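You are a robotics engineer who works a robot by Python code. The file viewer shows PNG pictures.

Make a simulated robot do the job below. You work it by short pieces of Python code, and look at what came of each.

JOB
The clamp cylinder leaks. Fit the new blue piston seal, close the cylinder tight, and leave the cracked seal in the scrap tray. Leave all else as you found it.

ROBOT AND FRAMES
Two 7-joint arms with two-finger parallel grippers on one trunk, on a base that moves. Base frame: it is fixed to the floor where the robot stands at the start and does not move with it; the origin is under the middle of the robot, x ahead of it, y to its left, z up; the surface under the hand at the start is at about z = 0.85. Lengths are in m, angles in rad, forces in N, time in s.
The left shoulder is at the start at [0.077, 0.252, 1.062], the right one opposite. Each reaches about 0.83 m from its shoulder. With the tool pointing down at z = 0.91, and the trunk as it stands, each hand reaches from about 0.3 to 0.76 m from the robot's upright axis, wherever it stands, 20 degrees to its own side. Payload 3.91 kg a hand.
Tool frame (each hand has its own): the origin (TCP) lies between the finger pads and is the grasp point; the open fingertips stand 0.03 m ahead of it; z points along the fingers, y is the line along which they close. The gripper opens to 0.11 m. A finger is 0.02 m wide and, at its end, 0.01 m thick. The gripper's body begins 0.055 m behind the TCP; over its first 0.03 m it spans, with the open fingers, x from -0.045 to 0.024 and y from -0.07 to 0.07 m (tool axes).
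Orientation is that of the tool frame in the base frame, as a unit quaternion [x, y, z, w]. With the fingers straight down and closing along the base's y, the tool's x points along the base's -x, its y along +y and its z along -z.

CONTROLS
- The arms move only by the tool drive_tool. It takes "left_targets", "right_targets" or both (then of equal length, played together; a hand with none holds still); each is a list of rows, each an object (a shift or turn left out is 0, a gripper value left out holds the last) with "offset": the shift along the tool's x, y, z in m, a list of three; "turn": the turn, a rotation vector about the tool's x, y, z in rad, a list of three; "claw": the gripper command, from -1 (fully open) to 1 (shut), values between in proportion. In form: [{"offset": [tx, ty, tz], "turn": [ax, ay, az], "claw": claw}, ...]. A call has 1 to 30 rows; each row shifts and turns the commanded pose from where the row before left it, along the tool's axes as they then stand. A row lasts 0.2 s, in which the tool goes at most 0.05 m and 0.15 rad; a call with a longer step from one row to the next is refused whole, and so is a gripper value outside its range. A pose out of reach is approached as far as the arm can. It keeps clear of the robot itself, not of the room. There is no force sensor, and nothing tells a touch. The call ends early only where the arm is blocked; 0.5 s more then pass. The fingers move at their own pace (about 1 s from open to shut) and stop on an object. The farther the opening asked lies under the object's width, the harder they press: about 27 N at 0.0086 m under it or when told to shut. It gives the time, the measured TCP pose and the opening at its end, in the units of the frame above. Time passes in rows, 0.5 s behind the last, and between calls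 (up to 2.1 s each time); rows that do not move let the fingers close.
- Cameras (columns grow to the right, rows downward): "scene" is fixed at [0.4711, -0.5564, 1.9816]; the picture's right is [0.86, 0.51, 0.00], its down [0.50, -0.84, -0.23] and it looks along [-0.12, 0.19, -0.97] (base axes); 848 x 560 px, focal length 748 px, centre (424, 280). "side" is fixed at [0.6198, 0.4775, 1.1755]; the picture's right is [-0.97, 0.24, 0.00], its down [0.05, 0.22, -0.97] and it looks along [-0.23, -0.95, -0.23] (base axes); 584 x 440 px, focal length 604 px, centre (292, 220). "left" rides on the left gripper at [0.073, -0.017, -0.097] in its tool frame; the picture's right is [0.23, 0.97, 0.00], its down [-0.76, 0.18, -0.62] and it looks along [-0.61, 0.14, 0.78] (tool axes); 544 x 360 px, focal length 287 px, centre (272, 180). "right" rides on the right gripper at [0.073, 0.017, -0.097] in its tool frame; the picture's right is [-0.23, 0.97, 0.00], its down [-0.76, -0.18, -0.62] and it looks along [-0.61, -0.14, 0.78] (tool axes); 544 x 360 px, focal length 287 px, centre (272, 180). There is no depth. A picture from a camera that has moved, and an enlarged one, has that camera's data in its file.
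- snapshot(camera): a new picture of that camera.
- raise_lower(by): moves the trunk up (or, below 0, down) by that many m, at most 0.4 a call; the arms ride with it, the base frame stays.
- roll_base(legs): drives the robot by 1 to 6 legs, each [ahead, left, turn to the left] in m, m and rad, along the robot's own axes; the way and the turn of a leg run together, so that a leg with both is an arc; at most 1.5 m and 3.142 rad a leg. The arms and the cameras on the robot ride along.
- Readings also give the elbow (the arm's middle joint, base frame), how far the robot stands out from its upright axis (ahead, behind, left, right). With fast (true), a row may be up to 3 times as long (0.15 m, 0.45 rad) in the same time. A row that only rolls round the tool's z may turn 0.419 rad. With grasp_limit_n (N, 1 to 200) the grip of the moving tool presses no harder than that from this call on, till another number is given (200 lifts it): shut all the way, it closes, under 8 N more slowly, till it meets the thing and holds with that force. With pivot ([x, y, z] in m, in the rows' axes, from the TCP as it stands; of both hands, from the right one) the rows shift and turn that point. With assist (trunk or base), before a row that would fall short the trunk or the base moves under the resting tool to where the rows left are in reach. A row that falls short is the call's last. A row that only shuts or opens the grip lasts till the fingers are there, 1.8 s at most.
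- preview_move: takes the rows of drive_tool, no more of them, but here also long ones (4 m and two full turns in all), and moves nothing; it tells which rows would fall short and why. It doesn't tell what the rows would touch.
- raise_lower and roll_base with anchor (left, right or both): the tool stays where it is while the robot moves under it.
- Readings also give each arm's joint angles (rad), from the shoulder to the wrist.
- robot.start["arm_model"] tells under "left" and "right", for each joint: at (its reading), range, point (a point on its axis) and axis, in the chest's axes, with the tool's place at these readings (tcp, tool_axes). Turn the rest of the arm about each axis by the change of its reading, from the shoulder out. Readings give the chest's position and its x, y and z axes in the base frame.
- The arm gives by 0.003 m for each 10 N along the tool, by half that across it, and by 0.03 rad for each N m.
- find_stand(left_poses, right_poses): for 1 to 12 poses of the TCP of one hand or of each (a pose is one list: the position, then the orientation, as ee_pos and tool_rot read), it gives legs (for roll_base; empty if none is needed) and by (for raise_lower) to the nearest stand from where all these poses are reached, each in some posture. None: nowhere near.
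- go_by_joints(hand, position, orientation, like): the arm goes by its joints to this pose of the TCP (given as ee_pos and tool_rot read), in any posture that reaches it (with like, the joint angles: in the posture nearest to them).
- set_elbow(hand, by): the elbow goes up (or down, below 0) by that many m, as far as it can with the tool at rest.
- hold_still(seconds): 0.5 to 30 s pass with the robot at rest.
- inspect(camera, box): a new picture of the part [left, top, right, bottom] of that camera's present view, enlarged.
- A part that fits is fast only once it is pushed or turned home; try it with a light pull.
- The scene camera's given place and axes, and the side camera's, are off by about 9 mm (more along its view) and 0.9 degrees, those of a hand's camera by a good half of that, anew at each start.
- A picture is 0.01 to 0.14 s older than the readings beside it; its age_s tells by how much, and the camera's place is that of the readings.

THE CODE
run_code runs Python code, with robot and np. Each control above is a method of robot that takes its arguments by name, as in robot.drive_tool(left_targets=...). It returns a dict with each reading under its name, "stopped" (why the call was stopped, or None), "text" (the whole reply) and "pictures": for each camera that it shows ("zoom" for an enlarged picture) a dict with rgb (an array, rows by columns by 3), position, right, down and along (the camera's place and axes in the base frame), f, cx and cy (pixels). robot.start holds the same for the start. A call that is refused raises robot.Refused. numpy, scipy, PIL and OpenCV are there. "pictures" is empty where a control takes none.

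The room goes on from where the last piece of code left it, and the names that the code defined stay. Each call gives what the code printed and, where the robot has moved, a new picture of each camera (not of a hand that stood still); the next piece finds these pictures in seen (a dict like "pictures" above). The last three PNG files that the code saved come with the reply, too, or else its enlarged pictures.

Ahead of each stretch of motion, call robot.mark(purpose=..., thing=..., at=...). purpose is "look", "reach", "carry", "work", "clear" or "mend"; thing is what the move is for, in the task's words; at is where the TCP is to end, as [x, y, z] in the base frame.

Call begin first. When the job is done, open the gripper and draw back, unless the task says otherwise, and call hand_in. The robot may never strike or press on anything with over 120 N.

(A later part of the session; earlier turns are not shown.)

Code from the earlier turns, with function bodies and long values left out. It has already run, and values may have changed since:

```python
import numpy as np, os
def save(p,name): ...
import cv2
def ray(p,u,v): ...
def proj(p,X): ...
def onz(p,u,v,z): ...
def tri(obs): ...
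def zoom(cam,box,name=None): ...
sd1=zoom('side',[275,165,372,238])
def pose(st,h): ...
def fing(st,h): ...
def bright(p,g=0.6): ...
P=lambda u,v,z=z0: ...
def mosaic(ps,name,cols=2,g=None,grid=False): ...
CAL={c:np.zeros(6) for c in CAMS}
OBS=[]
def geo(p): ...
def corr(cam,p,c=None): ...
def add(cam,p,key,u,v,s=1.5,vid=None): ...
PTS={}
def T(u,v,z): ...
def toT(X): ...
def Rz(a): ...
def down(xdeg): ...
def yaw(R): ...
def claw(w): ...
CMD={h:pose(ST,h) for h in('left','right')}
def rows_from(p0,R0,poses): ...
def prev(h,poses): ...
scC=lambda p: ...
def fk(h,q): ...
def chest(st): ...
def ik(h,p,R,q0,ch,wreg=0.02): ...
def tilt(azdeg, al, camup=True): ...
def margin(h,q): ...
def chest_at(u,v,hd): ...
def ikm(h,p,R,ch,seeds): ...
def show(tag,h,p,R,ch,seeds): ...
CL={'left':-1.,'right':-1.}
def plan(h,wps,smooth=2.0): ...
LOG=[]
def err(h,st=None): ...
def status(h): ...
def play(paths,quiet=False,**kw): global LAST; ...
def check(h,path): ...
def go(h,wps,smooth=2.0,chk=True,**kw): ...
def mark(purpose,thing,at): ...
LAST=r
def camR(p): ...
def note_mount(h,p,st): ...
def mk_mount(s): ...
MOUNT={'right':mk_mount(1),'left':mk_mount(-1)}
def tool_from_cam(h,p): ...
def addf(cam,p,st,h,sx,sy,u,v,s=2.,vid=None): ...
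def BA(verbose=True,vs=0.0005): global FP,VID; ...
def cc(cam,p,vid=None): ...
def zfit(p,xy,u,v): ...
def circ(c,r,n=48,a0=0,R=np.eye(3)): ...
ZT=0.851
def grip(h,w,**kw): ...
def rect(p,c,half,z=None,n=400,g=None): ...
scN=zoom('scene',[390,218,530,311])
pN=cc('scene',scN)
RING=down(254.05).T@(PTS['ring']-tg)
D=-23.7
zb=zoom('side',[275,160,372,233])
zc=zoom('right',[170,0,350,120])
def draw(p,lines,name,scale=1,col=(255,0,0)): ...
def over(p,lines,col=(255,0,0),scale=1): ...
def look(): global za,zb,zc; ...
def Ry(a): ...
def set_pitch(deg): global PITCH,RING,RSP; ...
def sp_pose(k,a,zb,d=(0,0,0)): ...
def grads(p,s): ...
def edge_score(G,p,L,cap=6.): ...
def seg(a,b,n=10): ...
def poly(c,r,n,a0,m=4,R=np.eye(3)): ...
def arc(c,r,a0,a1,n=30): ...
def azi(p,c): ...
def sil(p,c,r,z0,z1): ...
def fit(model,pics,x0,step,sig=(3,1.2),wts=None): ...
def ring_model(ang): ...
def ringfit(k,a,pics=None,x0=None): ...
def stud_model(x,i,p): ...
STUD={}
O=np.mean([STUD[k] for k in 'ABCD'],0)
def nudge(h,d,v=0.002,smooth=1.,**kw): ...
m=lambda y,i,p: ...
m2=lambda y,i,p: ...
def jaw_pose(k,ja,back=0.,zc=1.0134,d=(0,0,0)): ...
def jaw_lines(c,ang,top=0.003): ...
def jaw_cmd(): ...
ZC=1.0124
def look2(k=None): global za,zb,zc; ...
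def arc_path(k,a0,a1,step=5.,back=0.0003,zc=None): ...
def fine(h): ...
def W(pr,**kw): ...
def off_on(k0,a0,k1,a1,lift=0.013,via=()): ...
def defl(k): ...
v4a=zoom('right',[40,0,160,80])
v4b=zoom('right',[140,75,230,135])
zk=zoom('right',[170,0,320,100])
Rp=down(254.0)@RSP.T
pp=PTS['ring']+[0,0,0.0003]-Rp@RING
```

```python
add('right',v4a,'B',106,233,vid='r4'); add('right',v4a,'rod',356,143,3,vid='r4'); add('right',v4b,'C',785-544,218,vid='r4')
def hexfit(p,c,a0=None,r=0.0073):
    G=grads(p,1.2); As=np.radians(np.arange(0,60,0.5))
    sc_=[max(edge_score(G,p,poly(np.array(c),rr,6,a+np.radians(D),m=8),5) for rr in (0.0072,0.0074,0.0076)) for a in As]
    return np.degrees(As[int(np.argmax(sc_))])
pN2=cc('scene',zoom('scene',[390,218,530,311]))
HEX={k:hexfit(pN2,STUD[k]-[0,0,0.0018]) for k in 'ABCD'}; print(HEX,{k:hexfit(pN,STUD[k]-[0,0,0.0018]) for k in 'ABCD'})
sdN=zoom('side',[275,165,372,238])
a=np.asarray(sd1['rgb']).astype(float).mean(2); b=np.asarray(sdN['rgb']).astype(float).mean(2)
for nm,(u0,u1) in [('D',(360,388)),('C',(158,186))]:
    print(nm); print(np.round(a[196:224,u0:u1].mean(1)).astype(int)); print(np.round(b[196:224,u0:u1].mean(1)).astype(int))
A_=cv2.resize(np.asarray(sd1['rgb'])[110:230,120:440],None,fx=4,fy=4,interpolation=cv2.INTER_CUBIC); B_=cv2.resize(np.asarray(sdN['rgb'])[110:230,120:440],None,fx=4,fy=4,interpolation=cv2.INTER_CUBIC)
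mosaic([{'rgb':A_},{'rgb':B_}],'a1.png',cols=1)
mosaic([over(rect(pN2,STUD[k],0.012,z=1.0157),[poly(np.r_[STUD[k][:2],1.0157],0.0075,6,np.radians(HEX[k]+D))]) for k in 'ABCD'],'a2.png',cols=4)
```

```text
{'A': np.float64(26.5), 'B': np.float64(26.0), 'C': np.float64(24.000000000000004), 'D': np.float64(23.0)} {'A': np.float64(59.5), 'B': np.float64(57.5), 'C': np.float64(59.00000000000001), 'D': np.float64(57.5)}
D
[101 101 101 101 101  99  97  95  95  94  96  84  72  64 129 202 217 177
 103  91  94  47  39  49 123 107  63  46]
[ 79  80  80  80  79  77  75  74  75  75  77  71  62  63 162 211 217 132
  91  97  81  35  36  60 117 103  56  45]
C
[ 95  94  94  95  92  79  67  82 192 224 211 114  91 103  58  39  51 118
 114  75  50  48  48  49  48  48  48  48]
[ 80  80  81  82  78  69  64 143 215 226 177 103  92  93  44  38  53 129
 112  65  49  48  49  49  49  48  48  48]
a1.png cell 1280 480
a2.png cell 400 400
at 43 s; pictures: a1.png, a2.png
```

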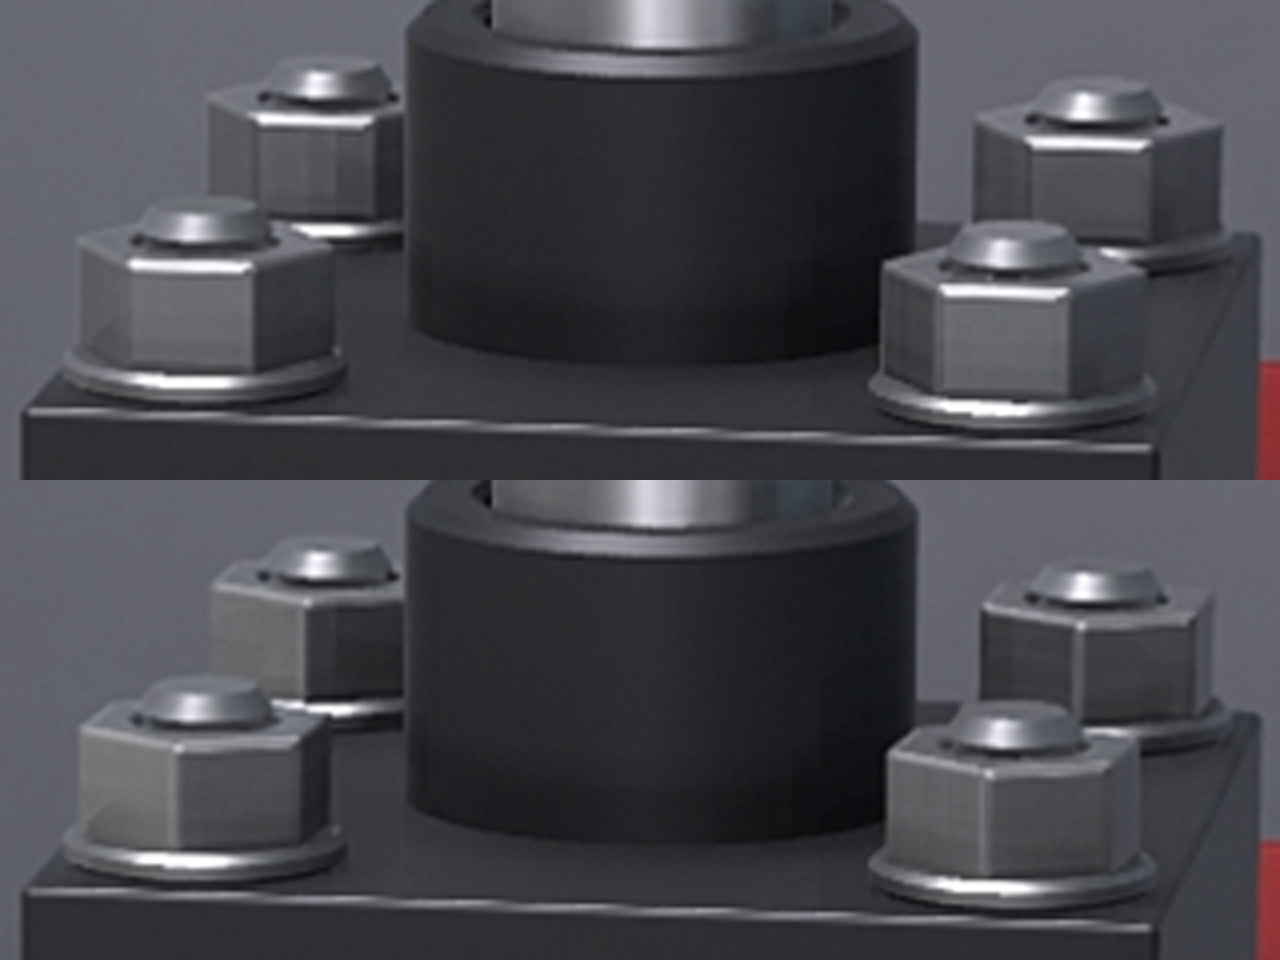

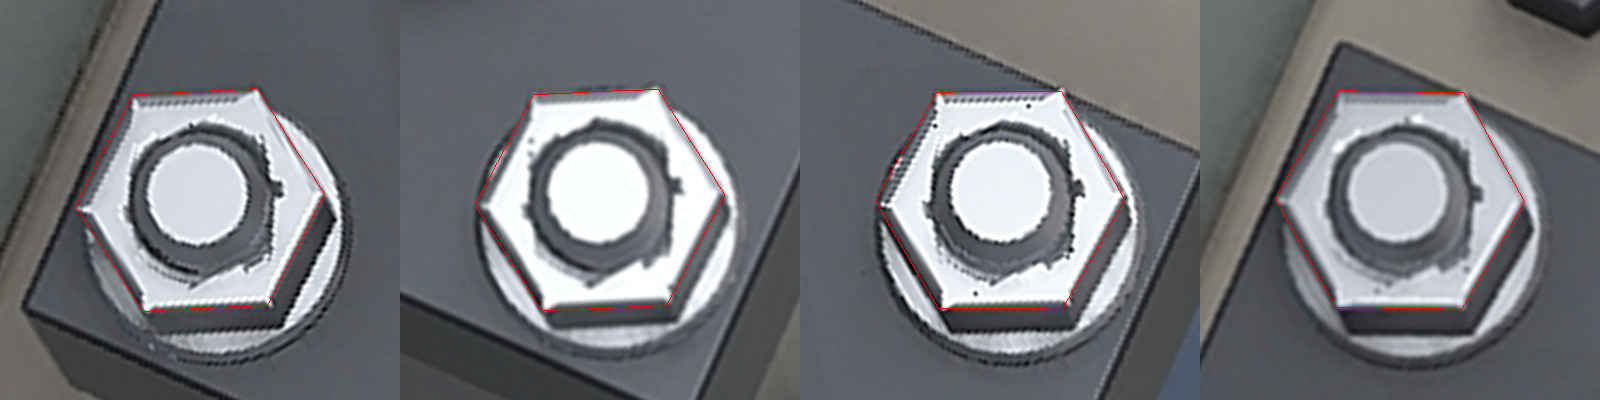

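```python
TIP=0.0285; ZH=1.0076; PITCHT=0.00125; EOFF=0.005
BOSS={k:np.degrees(np.arctan2(*(O-STUD[k])[[1,0]]))%360 for k in 'ABCD'}; print(BOSS)
YC={'A':201.3,'B':291.3,'C':201.3,'D':291.3}
TURN={k:HEX[k]+1.0 for k in 'ABCD'}     # degrees undone from tight
NB={k:np.zeros(3) for k in 'ABCD'}      # tracking bias to add
def nut_pose(k,yw,turn=None,dz=0.,e=EOFF):
    turn=TURN[k] if turn is None else turn
    s=1 if abs((YC[k]-BOSS[k]+180)%360-180)>90 else -1
    R=down(yw); c=STUD[k].copy(); c[2]=ZH+turn/360*PITCHT+0.0028+TIP+dz
    return c+s*e*R[:,0]+NB[k],R
def start_yaw(k):
    a=TURN[k]+D; lo=YC[k]-60-1e-6
    return lo+(a-lo)%60
mark('clear','spanner',CMD['right'][0]+[0,0,0.03])
r=grip('right',0.024)
y0=start_yaw('B'); p,R=nut_pose('B',y0); print(y0)
mark('reach','nut',p)
t=CMD['right'][0]
r=go('right',[dict(p=t+[0,0,0.03],v=0.025),dict(p=[0.44,-0.56,1.05],R=down(248)),dict(p=p+[0,-0.01,0.04],R=R,w=0.019),dict(p=p+[0,0,0.009],v=0.012)],smooth=1.5)
def nut_lines(k,turn=None):
    turn=TURN[k] if turn is None else turn
    zb_=ZH+turn/360*PITCHT; c=STUD[k]*[1,1,0]
    return [poly(c+[0,0,zb_+0.008],0.0075,6,np.radians(turn+D)),arc(c+[0,0,zb_+0.001],0.0086,0,6.29),arc(STUD[k],0.003,0,6.29)]
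def cmdcam(h,p):
    t,R=CMD[h]; q=dict(p); Rc=R@MOUNT[h][1]; q['position']=t+R@MOUNT[h][0]; q['right'],q['down'],q['along']=Rc.T; return corr(h,q)
def look3(k,name='a1.png'):
    global zb,zc
    zb=zoom('side',[282,160,362,220]); zc=zoom('right',[205,90,325,170])
    mosaic([zb,over(cmdcam('right',bright(zc,0.8)),nut_lines(k))],name)
look3('B')
```

```text
{'A': np.float64(20.896342881073135), 'B': np.float64(111.0891253598288), 'C': np.float64(200.99353956186448), 'D': np.float64(290.9930901203662)}
right t=43.6 p [0.5347, -0.7103, 0.8814] yaw 253.7 open 0.0242 err mm [-0.6 -0.8  0.4] deg [ 0.24 -0.09 -0.28] q [-0.578, 2.101, 0.752, 0.906, 1.932, -1.374, -1.539]
243.3
right t=46.9 p [0.385, -0.3718, 1.0491] yaw 243.2 open 0.0191 err mm [-1.1 -2.1  1.1] deg [-0.06  0.1  -0.12] q [0.08, 2.056, 0.888, 2.142, 2.117, -1.614, -0.202]
a1.png cell 584 440
at 47 s; pictures: scene, right, side, a1.png
```

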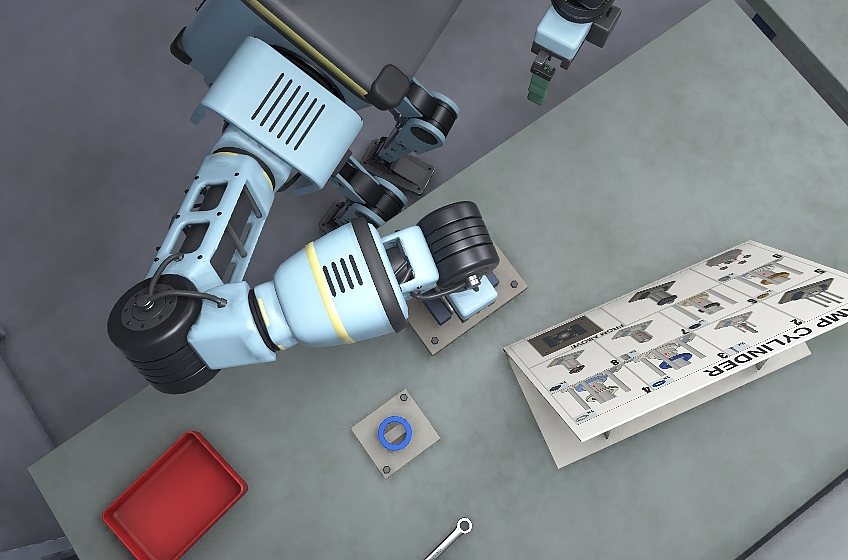

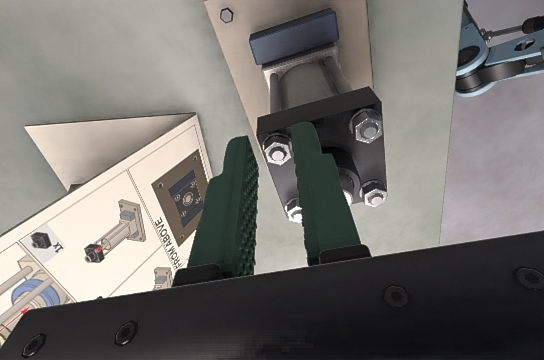

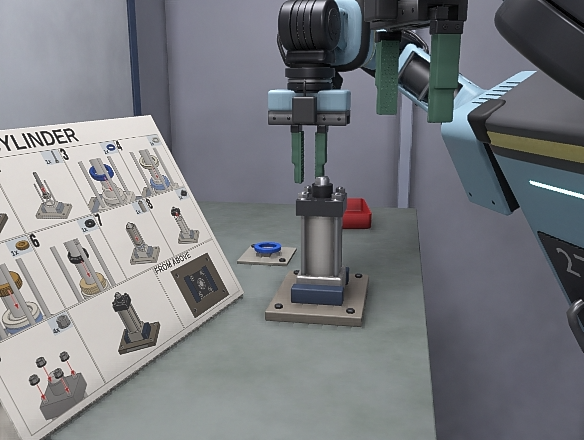

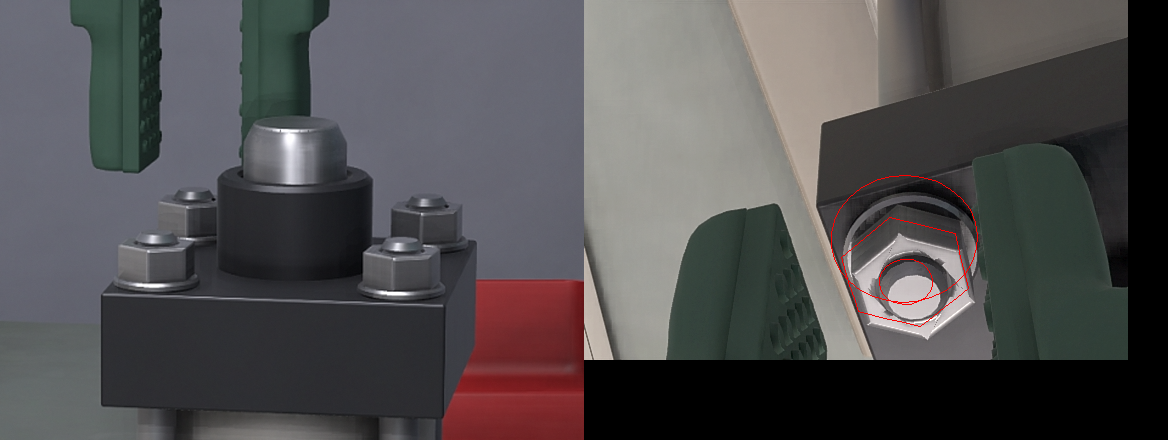

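```python
ST5=LAST; v5a=zoom('right',[255,105,405,205]); v5b=zoom('right',[275,170,395,250]); v5c=zoom('right',[185,0,275,60]); v5d=zoom('right',[330,95,420,155])
mosaic([zc,v5b,v5c,v5d],'a1.png',g=0.8)
def ptfit(p,X,r,sig=(3,1.2)):
    """pixel of the centre of a level circle of radius r near X"""
    m=lambda y,i,p:[arc(np.array([y[0],y[1],X[2]]),r,0,2*np.pi,40)]
    y=fit(m,[p],X[:2],[0.0004]*2,sig=sig); return proj(p,np.r_[y,X[2]])
```

```text
a1.png cell 544 360
at 47 s; pictures: a1.png
```

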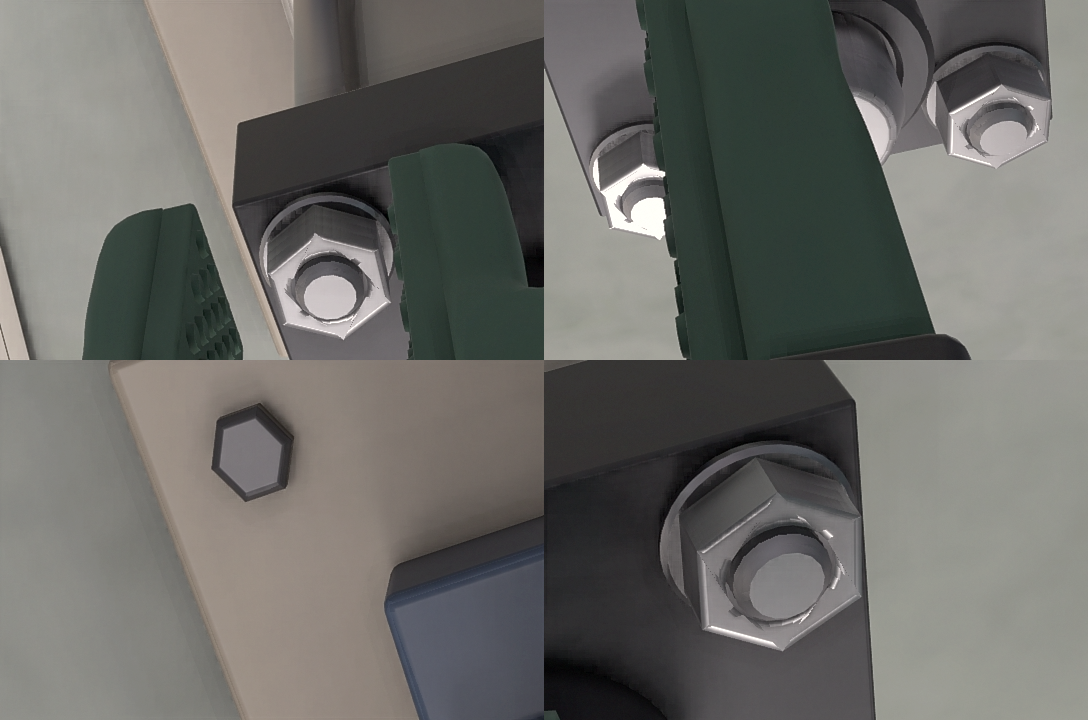

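```python
OBS=[o for o in OBS if not(o[0]=='scene' and isinstance(o[4],str) and o[4] in 'ABCD')]
UVS={k:proj(pN,STUD[k]) for k in 'ABCD'}
for k in 'ABCD': add('scene',scN,k,*UVS[k],s=0.7)
add('right',zc,'B',330,296,vid='r5'); add('right',v5b,'D',459,138,vid='r5'); add('right',v5c,'bB',251,95,vid='r5'); add('right',v5d,'A',242,225,vid='r5')
addf('right',zc,ST5,'right',1,-1,193,203,1.5); addf('right',zc,ST5,'right',1,1,388,157,1.5)
CAL_old={k:v.copy() for k,v in CAL.items()}; STUD_old=dict(STUD)
BA(vs=0.0007)
for k in 'ABCD': print(k,np.round((PTS[k]-STUD[k])*1000,2))
```

```text
scene [-7.5 -8.9 11.  -4.8 -1.1  6.3] [2.2 2.3 1.3 2.4 2.3 2.4]
side [-2.   2.  -1.2 -0.   0.7  4.8] [0.9 1.3 2.  1.2 1.9 2.1]
right [ 7.4  2.4 16.  -1.5 -2.   4.3] [1.8 1.7 1.1 0.3 1.2 1.5]
left [ 0.   2.4 -5.5  0.9 -1.5 -1.1] [2.3 2.1 1.3 0.4 1.2 1.5]
FP [0.00966374 0.02736118 0.00082705] [6.71831551e-05 1.82709130e-03 1.00251806e-04]
A [ 0.3456 -0.3455  1.0179] [0.3 0.4 1.9]
B [ 0.388  -0.3645  1.0179] [0.3 0.4 1.9]
C [ 0.4071 -0.3221  1.0179] [0.3 0.4 1.9]
D [ 0.3645 -0.3031  1.018 ] [0.3 0.4 1.9]
bA [ 0.3009 -0.3818  0.8694] [0.5 0.5 1.9]
bB [ 0.3907 -0.4214  0.8693] [0.4 0.4 1.9]
bC [ 0.451  -0.2862  0.8694] [0.5 0.5 1.9]
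bD [ 0.3608 -0.2465  0.8694] [0.6 0.8 1.9]
c1 [ 0.4917 -0.3722  0.8628] [0.5 0.5 1.9]
c2 [ 0.5983 -0.4494  1.0898] [0.6 0.8 1.9]
c3 [ 0.6387 -0.4909  0.855 ] [0.9 0.6 2.2]
c4 [ 0.728  -0.0477  0.8627] [1.2 0.8 1.9]
ring [ 0.5594 -0.6273  0.8603] [0.5 0.6 2. ]
rod [ 0.3762 -0.3339  1.0357] [0.3 0.5 1.9]
s1 [ 0.3931 -0.5166  0.8617] [0.4 0.4 1.9]
s2 [ 0.4246 -0.6181  0.8617] [0.4 0.5 1.9]
seal [ 0.4087 -0.5673  0.8733] [0.5 0.6 2. ]
l0 [ 0.1 -0.3  0.5 -0.1 -0.3 -0.1]
l1 [-0.1  0.3 -0.2  0.3  0.1 -0.2]
r0 [-0.3  0.6 -0.8  0.5  0.9 -0.5]
r1 [ 0.2 -0.2 -0.2 -0.2 -0.6  0.5]
r2 [-0.1 -0.6  0.4 -0.5  0.3 -0.2]
r3 [ 0.2  0.2  0.1  0.8 -0.2  0.2]
r4 [-0.1  0.1 -0.4 -0.3  0.7  0.6]
r5 [-0.   0.3  0.2  0.2 -0.1 -0. ]
rms 0.5125765294417775
  big right seal r0 [0. 2.]
  big right bB r2 [-1.   2.1]
A [-0.22  0.7   0.45]
B [-0.26  0.73  0.41]
C [0.08 0.62 0.44]
D [-0.13  0.71  0.45]
at 47 s; pictures: none, as the robot has not moved
```

```python
STUD={k:PTS[k].copy() for k in 'ABCD'}; O=np.mean([STUD[k] for k in 'ABCD'],0); ZS=O[2]; ZH=1.0080; TIP=0.028
NB['B']=np.array([0.0005,0.0008,-0.0006])
p,R=nut_pose('B',243.3)
r=go('right',[dict(p=p+[0,0,0.006],R=R,v=0.004),dict(p=p,v=0.004)],smooth=1.,chk=False)
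def stud_off(k,pic):
    """where the stud is seen, against where it would be if the hand stood as commanded (so the hand's error is minus this)"""
    q=cmdcam('right',pic); m=lambda y,i,p:[arc(np.array([y[0],y[1],ZS]),0.0031,0,2*np.pi,40)]
    G=grads(q,1.5); best=max(((edge_score(G,q,m(STUD[k][:2]+[a,b],0,q)[0],5),a,b) for a in np.arange(-0.003,0.0031,0.0003) for b in np.arange(-0.003,0.0031,0.0003)))
    y=fit(m,[q],STUD[k][:2]+best[1:],[0.0002]*2,sig=(1.2,)); return (y-STUD[k][:2])*1000
look3('B'); print(stud_off('B',zc),fine('right'))
```

```text
right t=48.0 p [0.3857, -0.3695, 1.0394] yaw 243.2 open 0.0191 err mm [-0.6 -1.4  1.1] deg [ 0.    0.   -0.12] q [0.065, 2.058, 0.878, 2.159, 2.1, -1.588, -0.194]
a1.png cell 584 440
[-0.02371943  0.6488689 ] (array([-0.2, -1.2,  1. ]), array([-0.09, -0.02, -0.1 ]))
at 48 s; pictures: scene, right, side, a1.png
```

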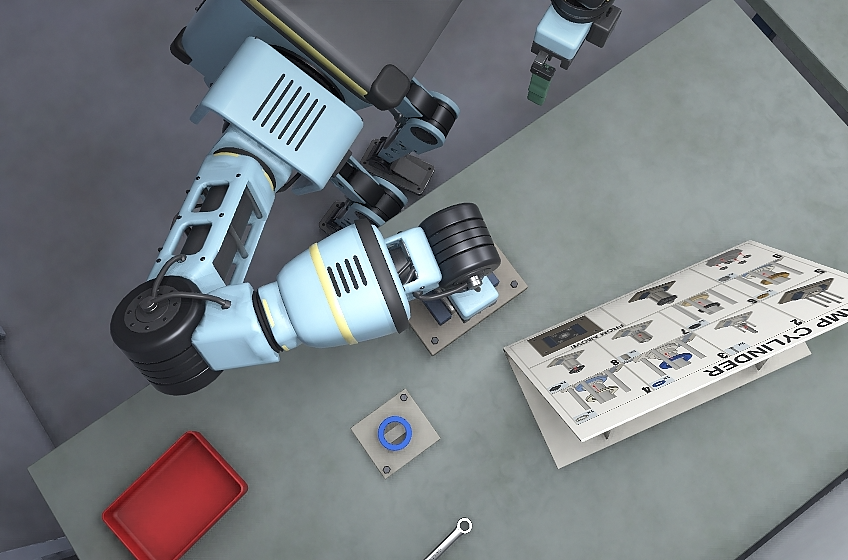

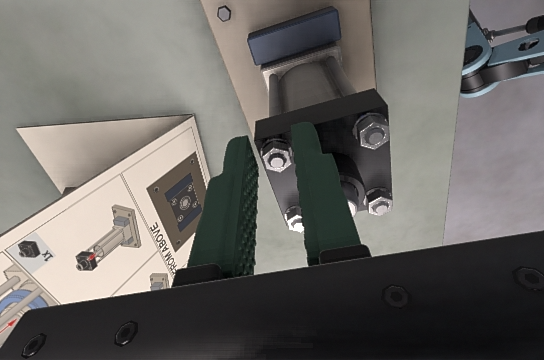

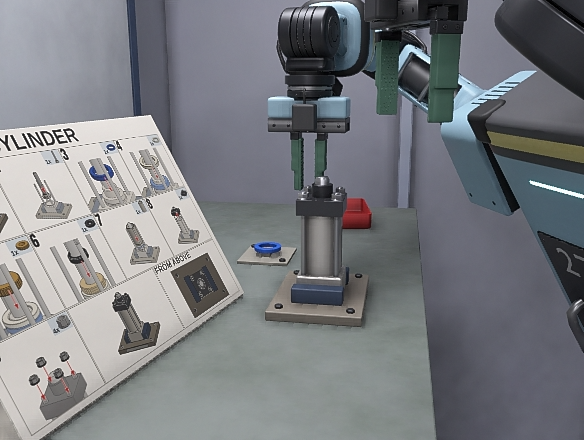

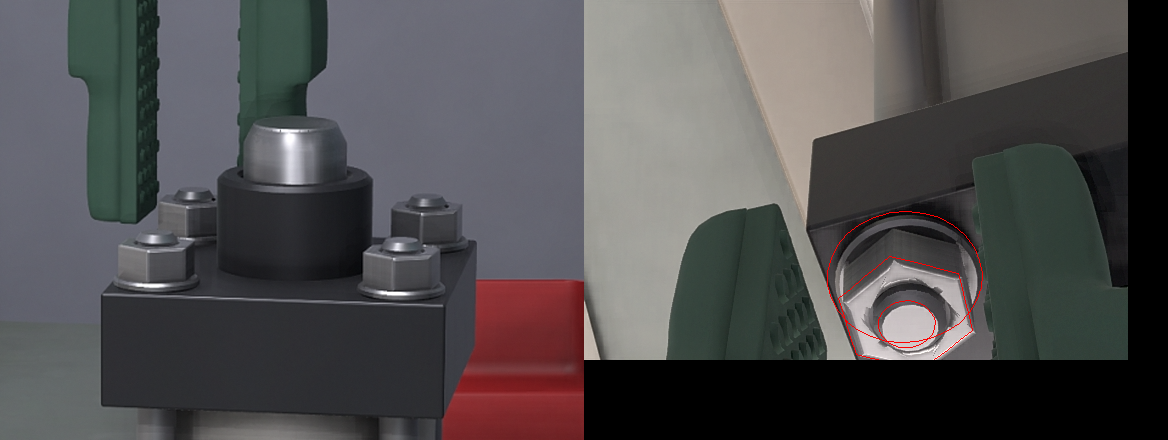

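```python
def play_piv(h,poses,piv,quiet=True,**kw):
    global LAST
    piv=np.array(piv,float)
    for i in range(0,len(poses),30):
        ch=poses[i:i+30]; p0,R0=CMD[h]
        rows=rows_from(p0+R0@piv,R0,[(q[0]+q[1]@piv,q[1])+tuple(q[2:]) for q in ch])
        for row in rows:
            row['offset']=[0. if abs(x)<1e-9 else x for x in row['offset']]; row['turn']=[0. if abs(x)<1e-9 else x for x in row['turn']]
        r=robot.drive_tool(**{h+'_targets':rows},pivot=[float(x) for x in piv],**kw); LAST=r
        CMD[h]=ch[-1][:2]; cs=[x[2] for x in ch if len(x)>2 and x[2] is not None]
        if cs: CL[h]=cs[-1]
        LOG.append({k:v for k,v in r.items() if k!='pictures'})
        if r['stopped']:
            print('STOPPED',r['stopped']); print(r['text']); CMD[h]=pose(r,h); raise RuntimeError('stopped')
    if not quiet: status(h)
    return r
def nut_piv(k,e=EOFF):
    s=1 if abs((YC[k]-BOSS[k]+180)%360-180)>90 else -1
    return [-s*e,0,0]
def roll_rows(k,y0,y1,turn,dz=0.):
    n=int(np.ceil(abs(y1-y0)/24.0001)); return [nut_pose(k,y,turn,dz) for y in np.linspace(y0,y1,n+1)[1:]]
WG,WO=0.007,0.018
NB['B']=np.array([0.0003,0.001,-0.0014]); k='B'
mark('work','nut',nut_pose(k,YC[k])[0])
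p,R=nut_pose(k,243.3)
r=play({'right':[(p,R),(p,R,claw(WG))]}); 
y1=YC[k]+60; t1=TURN[k]+y1-243.3
rows=roll_rows(k,243.3,y1,TURN[k])+[nut_pose(k,y1,t1)]
r=play_piv('right',rows,nut_piv(k),quiet=False); TURN[k]=t1
def look3(k,name='a1.png'):
    global zb,zc
    zb=zoom('side',[282,160,362,220]); zc=zoom('right',[215,110,335,190])
    mosaic([zb,over(cmdcam('right',bright(zc,0.8)),nut_lines(k))],name)
look3(k); print(stud_off(k,zc),fine('right'))
```

```text
right t=48.7 p [0.3866, -0.3688, 1.0384] yaw 243.2 open 0.0127 err mm [ 0.5 -0.9  0.9] deg [ 0.    0.   -0.12] q [0.065, 2.056, 0.876, 2.159, 2.098, -1.587, -0.194]
right t=50.3 p [0.3934, -0.3645, 1.0386] yaw 351.6 open 0.0127 err mm [ 0.1 -0.3  0.7] deg [-0.1   0.24  0.32] q [-0.101, 2.039, 1.072, 2.133, 2.065, -1.658, -2.044]
a1.png cell 584 440
[0.33827835 0.95957588] (array([ 0.1, -0.9,  0.7]), array([-0.12,  0.2 ,  0.27]))
at 50 s; pictures: scene, right, side, a1.png
```

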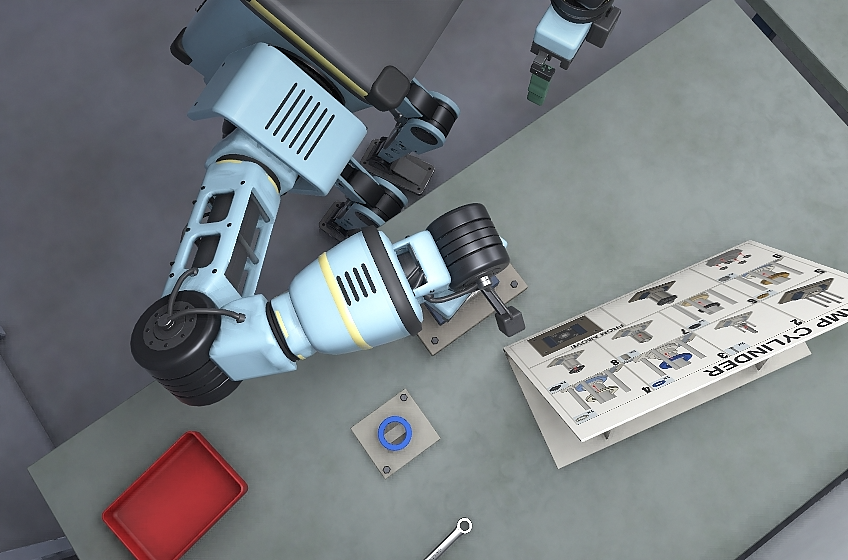

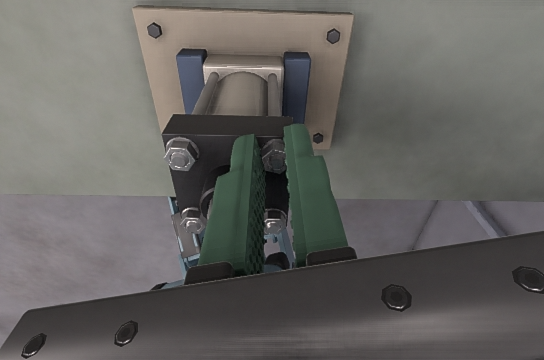

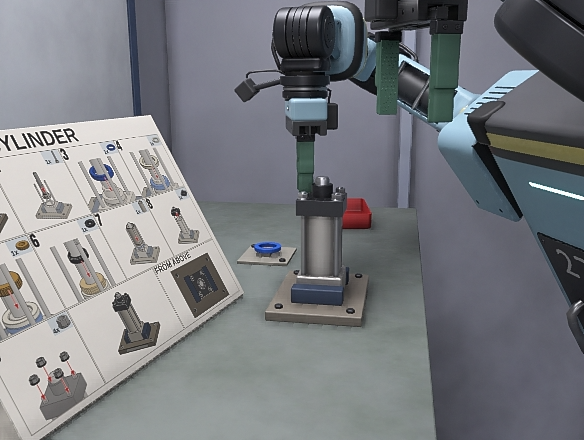

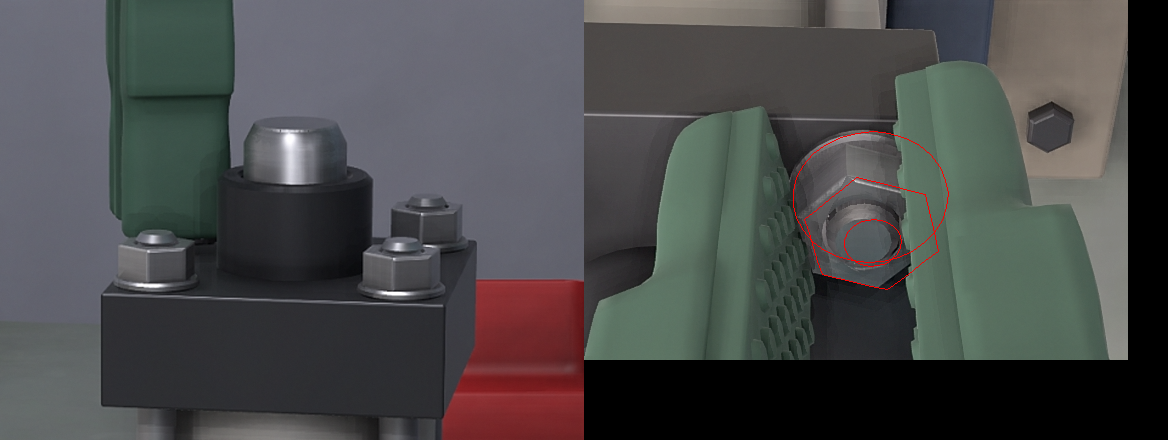

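```python
def stroke(k,sgn=1,wg=None,ang=120.):
    """from the end of the last stroke: let go, turn back, grip, turn (sgn 1 undoes, -1 does up)"""
    wg=WG if wg is None else wg
    ye=YC[k]+60*sgn; ys=YC[k]-60*sgn; t0=TURN[k]; t1=t0+ang*sgn; y1=ys+ang*sgn
    rows=[nut_pose(k,ye,t0)+(claw(WO),)]+roll_rows(k,ye,ys,t0)+[nut_pose(k,ys,t0),nut_pose(k,ys,t0)+(claw(wg),)]+roll_rows(k,ys,y1,t0)+[nut_pose(k,y1,t1)]
    TURN[k]=t1; return rows
def strokes(k,n,sgn=1,wg=None):
    for i in range(0,n,2):
        rows=[]
        for j in range(min(2,n-i)): rows+=stroke(k,sgn,wg)
        r=play_piv('right',rows,nut_piv(k)); e=err('right')
        print(k,'turn %.0f'%TURN[k],'t=%.1f'%r['time_s'],'open',r['right_opening'],e[0],e[1])
        if not 0.0115<r['right_opening']<0.0138: print('odd grip'); break
strokes('B',6); look3('B'); print(LAST['right_joint angles'])
```

```text
Traceback (most recent call last):
  File "code51", line 15, in <module>
    strokes('B',6); look3('B'); print(LAST['right_joint angles'])
    ~~~~~~~^^^^^^^
  File "code51", line 12, in strokes
    r=play_piv('right',rows,nut_piv(k)); e=err('right')
  File "code50", line 10, in play_piv
    r=robot.drive_tool(**{h+'_targets':rows},pivot=[float(x) for x in piv],**kw); LAST=r
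Refused: row 2 steps farther than a row can; nothing moved
at 50 s; pictures: scene, side
```

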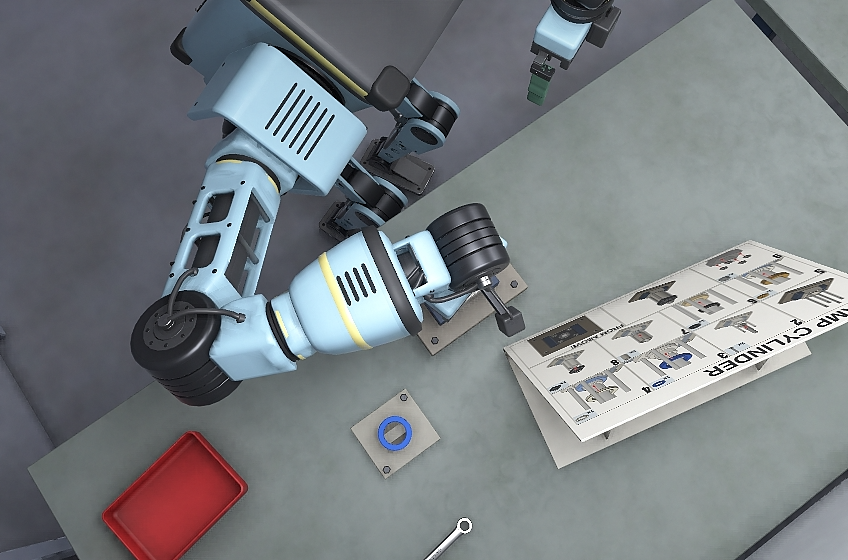

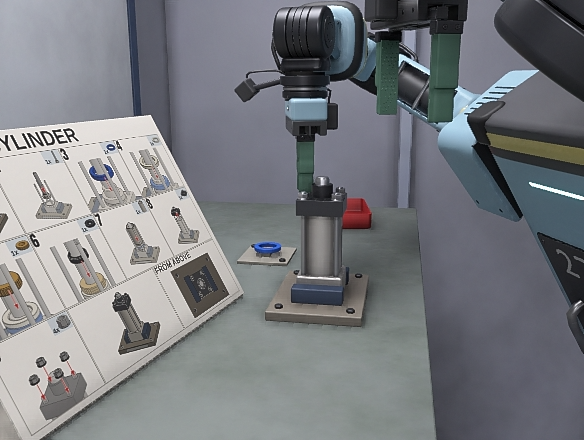

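```python
TURN['B']-=240; print(TURN)
def roll_rows(k,y0,y1,turn,turn1=None,dz=0.):
    s=np.sign(y1-y0); tot=abs(y1-y0); last=min(5.,tot); n=int(np.ceil((tot-last)/23.3))
    ys=[y0+s*(tot-last)*i/n for i in range(1,n+1)]
    return [nut_pose(k,y,turn,dz) for y in ys]+[nut_pose(k,y1,turn if turn1 is None else turn1,dz)]
def stroke(k,sgn=1,wg=None,ang=120.):
    wg=WG if wg is None else wg
    ye=YC[k]+60*sgn; ys=YC[k]-60*sgn; t0=TURN[k]; t1=t0+ang*sgn; y1=ys+ang*sgn
    rows=[nut_pose(k,ye,t0)+(claw(WO),)]+roll_rows(k,ye,ys,t0)+[nut_pose(k,ys,t0)+(claw(wg),)]+roll_rows(k,ys,y1,t0,t1)
    TURN[k]=t1; return rows
strokes('B',6); look3('B'); print(LAST['right_joint angles'])
```

```text
{'A': np.float64(27.5), 'B': np.float64(135.0), 'C': np.float64(25.000000000000004), 'D': np.float64(24.0)}
B turn 375 t=57.8 open 0.0127 [ 0.9 -1.4  1.1] [-0.01 -0.11 -0.02]
B turn 615 t=65.4 open 0.0127 [-0.9 -1.4  1.4] [-0.01 -0.11 -0.02]
B turn 855 t=73.5 open 0.0127 [ 0.3 -1.2  1.3] [-0.12 -0.11  0.32]
a1.png cell 584 440
[-0.133, 2.028, 1.114, 2.136, 2.058, -1.674, -2.035]
at 73 s; pictures: scene, side, a1.png
```

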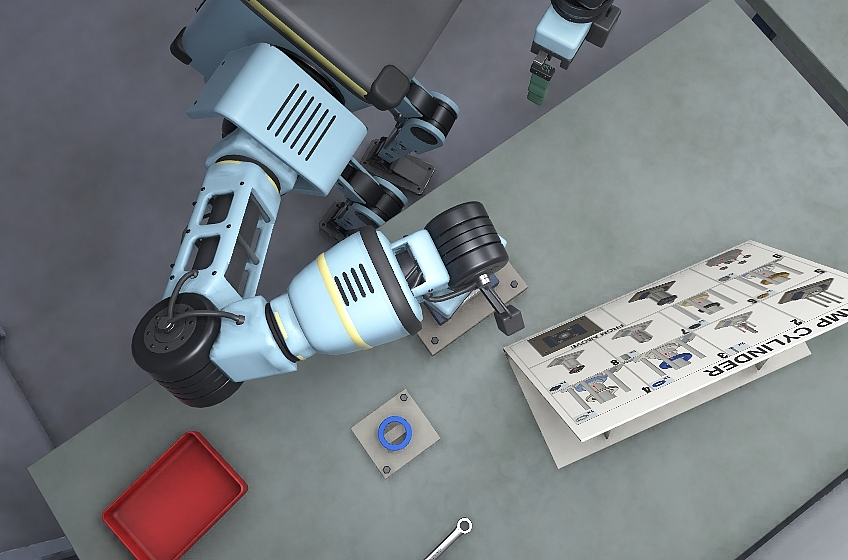

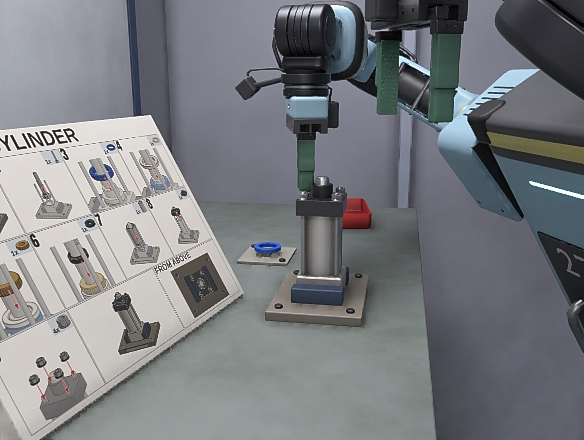

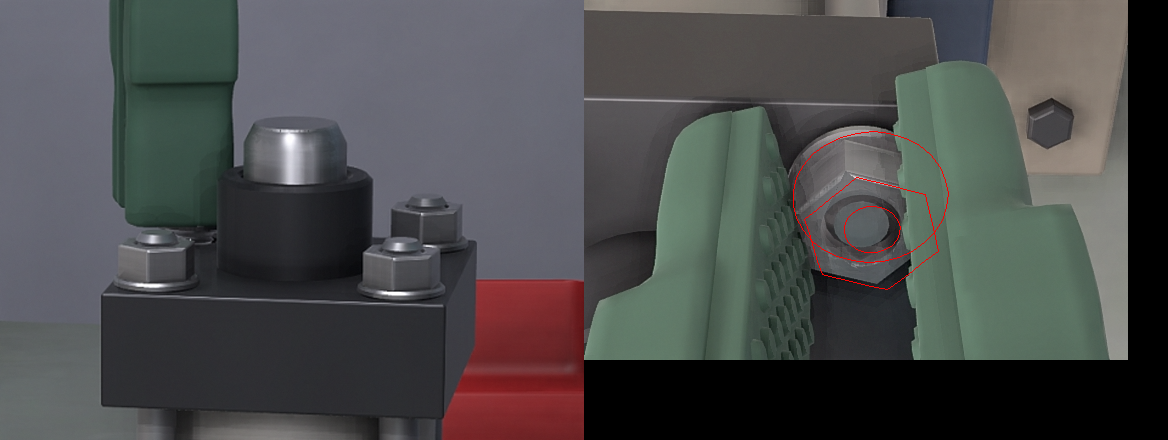

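```python
strokes('B',6)
z1=zoom('side',[295,172,345,210]); h1=zoom('right',[235,115,325,175])
def pull_try(k,dz=0.0015):
    p,R=nut_pose(k,YC[k]+60,dz=dz); return play({'right':[(p,R)]})
r=pull_try('B')
z2=zoom('side',[295,172,345,210]); h2=zoom('right',[235,115,325,175])
mosaic([z1,z2,h1,h2],'a1.png',g=0.8)
```

```text
B turn 1095 t=81.1 open 0.0127 [ 0.3 -0.8  1.7] [-0.11  0.01  0.32]
B turn 1335 t=88.9 open 0.0127 [ 1.  -2.4  0.6] [-0.11  0.01  0.21]
B turn 1575 t=96.5 open 0.0127 [-1.6 -2.2  0.8] [0.01 0.11 0.21]
right t=97.0 p [0.3939, -0.3661, 1.0448] yaw 351.3 open 0.0127 err mm [ 0.6 -1.9  0.4] deg [ 0.02  0.23 -0.02] q [-0.112, 2.037, 1.105, 2.121, 2.073, -1.679, -2.039]
a1.png cell 584 440
at 97 s; pictures: scene, right, side, a1.png
```

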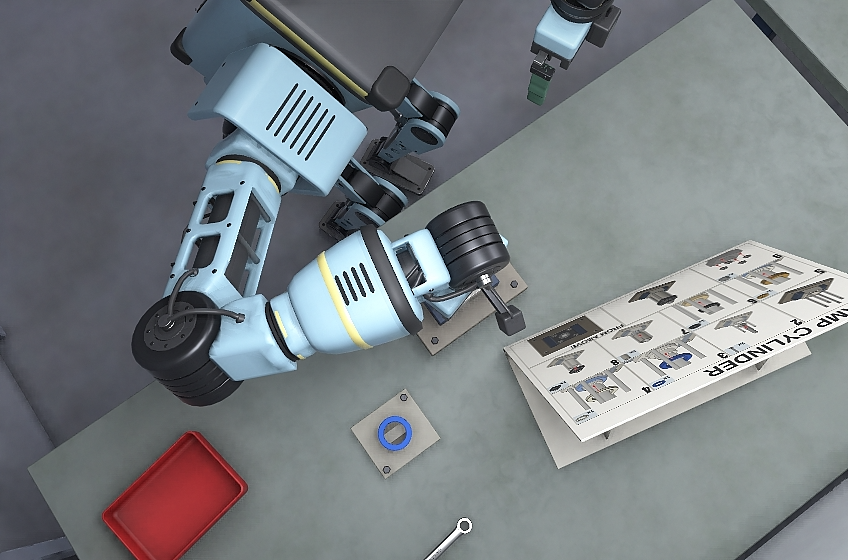

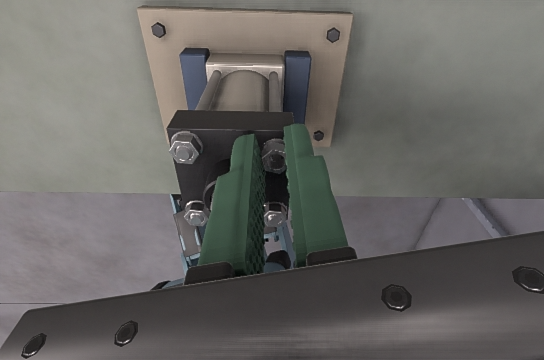

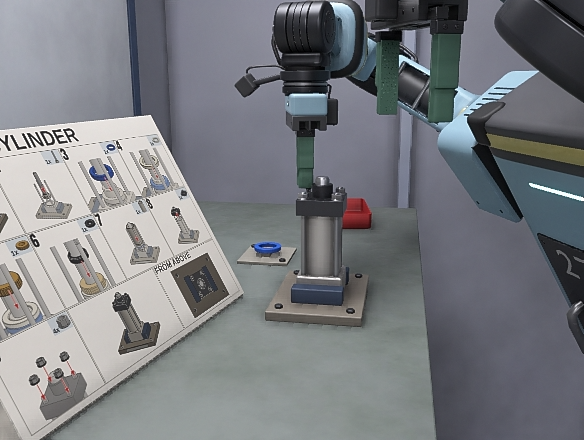

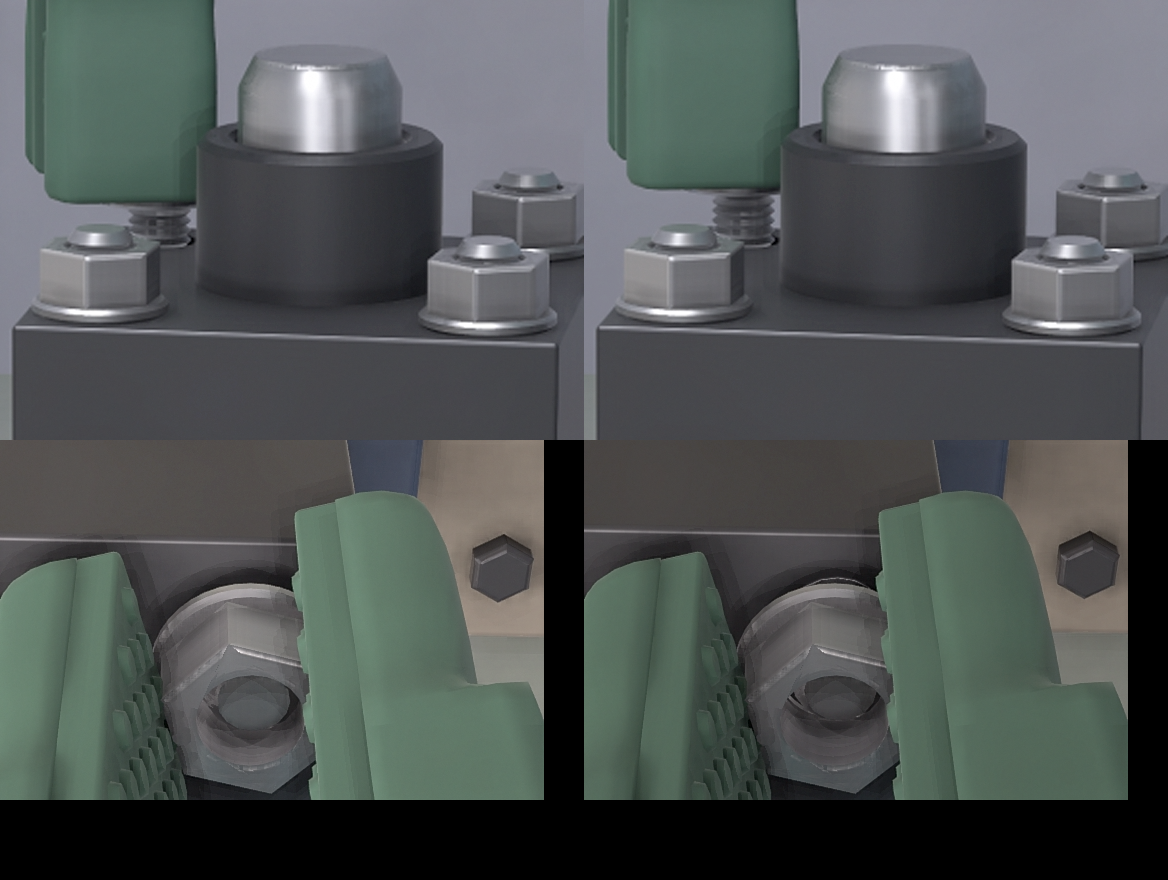

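```python
PARK={'B':T(0.035,-0.24,ZT),'A':T(0.035,-0.21,ZT),'C':T(0.035,-0.18,ZT),'D':T(0.035,-0.15,ZT)}
PY=246.3
def park_pose(k,dz=0.):
    R=down(PY); return PARK[k]+[0,0,0.0025+TIP+dz]-R@np.array(nut_piv(k)),R
k='B'; p,R=park_pose(k); t=CMD['right'][0]
mark('carry','nut',p)
r=go('right',[dict(p=t+[0,0,0.010],v=0.006),dict(p=t+[0,-0.03,0.022],R=down(340),v=0.03),dict(p=p+[0,0.02,0.12],R=down(275)),dict(p=p+[0,0,0.02],R=R),dict(p=p+[0,0,0.002],v=0.008)],smooth=1.5)
zs=zoom('side',[270,225,367,298]); zc=zoom('right',[215,110,335,190]); sdB=zoom('side',[295,172,345,210])
mosaic([zs,zc,sdB],'a1.png',g=0.8,cols=3); print(fine('right'))
```

```text
right t=101.6 p [0.3083, -0.5735, 0.8838] yaw 246.5 open 0.0127 err mm [-0.8 -1.5  0.3] deg [ 0.13 -0.19  0.19] q [-0.77, 1.267, 1.426, 2.183, 1.562, -1.677, -0.845]
a1.png cell 584 440
(array([-0.9, -1. ,  0.5]), array([ 0.14, -0.11,  0.1 ]))
at 102 s; pictures: scene, right, side, a1.png
```

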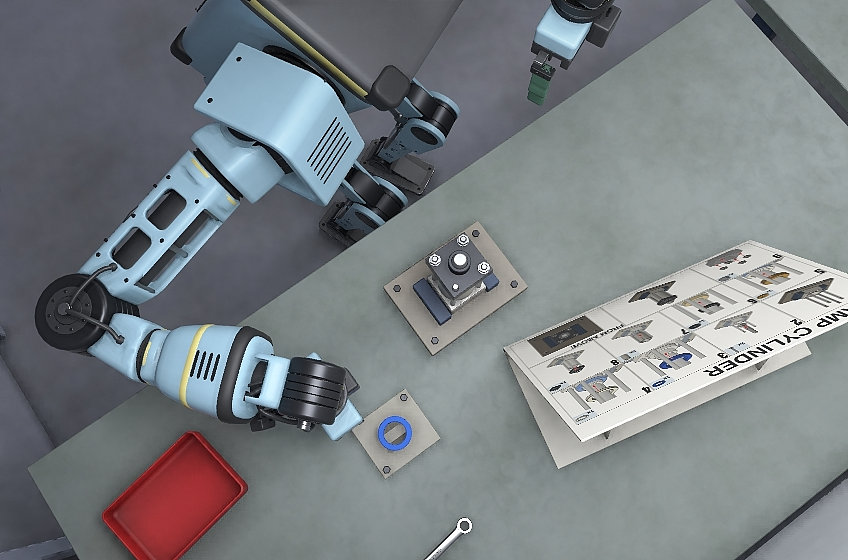

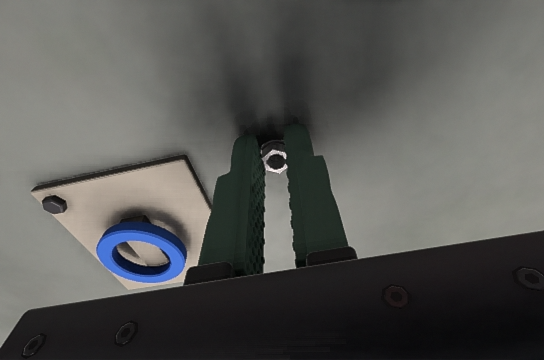

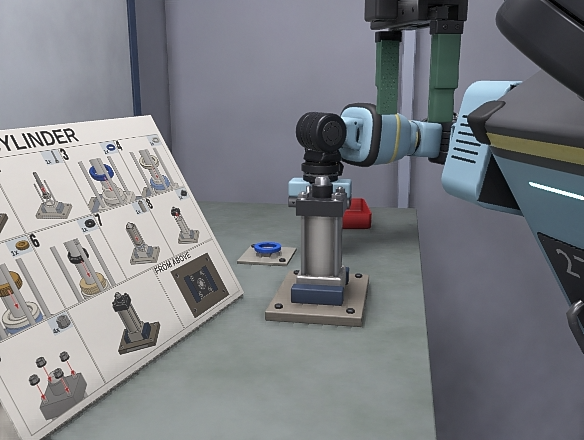

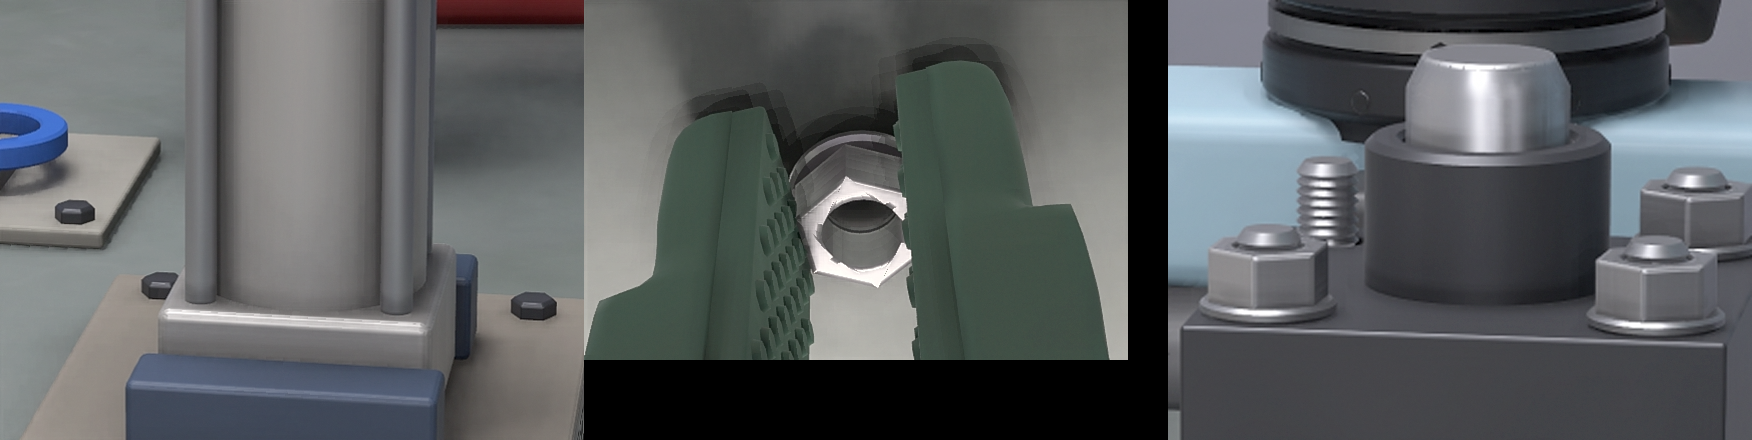

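```python
p,R=park_pose('B',-0.0002)
r=go('right',[dict(p=p,v=0.002)],smooth=0.5,chk=False)
r=grip('right',0.019)
def approach_nut(k,lift=0.03):
    y0=start_yaw(k); p,R=nut_pose(k,y0); t=CMD['right'][0]; out=(STUD[k]-O)/np.linalg.norm(STUD[k]-O)
    mark('reach','nut',p)
    mid=t*0.6+p*0.4; mid[2]=1.04
    if k in 'AB': wps=[dict(p=t+[0,0,0.02],v=0.02),dict(p=mid,R=down((PY+y0)/2)),dict(p=p+out*0.008+[0,0,0.035],R=R)]
    else: wps=[dict(p=t+[0,0,0.02],v=0.02),dict(p=mid+[0,-0.02,0.02],R=down((PY+y0)/2)),dict(p=T(toT(p)[0]*1.5,-0.04,p[2]+0.045),R=R),dict(p=p+out*0.004+[0,0,0.04])]
    r=go('right',wps+[dict(p=p+[0,0,0.016],v=0.012),dict(p=p+[0,0,0.008],v=0.006)],smooth=1.5)
    look3(k); print('start',y0,'stud off',stud_off(k,zc),fine('right')); return y0
NB['A']=np.array([0.0003,0.0008,-0.0008])
y0=approach_nut('A')
```

```text
right t=102.1 p [0.3096, -0.5728, 0.8823] yaw 246.5 open 0.0127 err mm [ 0.5 -0.8  1. ] deg [ 0.13 -0.19  0.19] q [-0.771, 1.267, 1.421, 2.183, 1.559, -1.67, -0.846]
right t=102.6 p [0.3095, -0.5727, 0.8822] yaw 246.5 open 0.0194 err mm [ 0.4 -0.7  0.9] deg [ 0.13 -0.19  0.19] q [-0.771, 1.267, 1.421, 2.183, 1.559, -1.672, -0.846]
right t=104.5 p [0.3224, -0.4857, 1.029] yaw 217.0 open 0.0194 err mm [ -18.5 -140.7  -17.1] deg [ 0.24 -0.11 33.18] q [-0.534, 1.562, 1.667, 2.222, 1.939, -2.016, 0.086]
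a1.png cell 584 440
start 183.8 stud off [-3.69783905  1.03663635] (array([ -18.9, -139.6,  -17. ]), array([ 0.19, -0.07, 33.1 ]))
at 105 s; pictures: scene, right, side, a1.png
```

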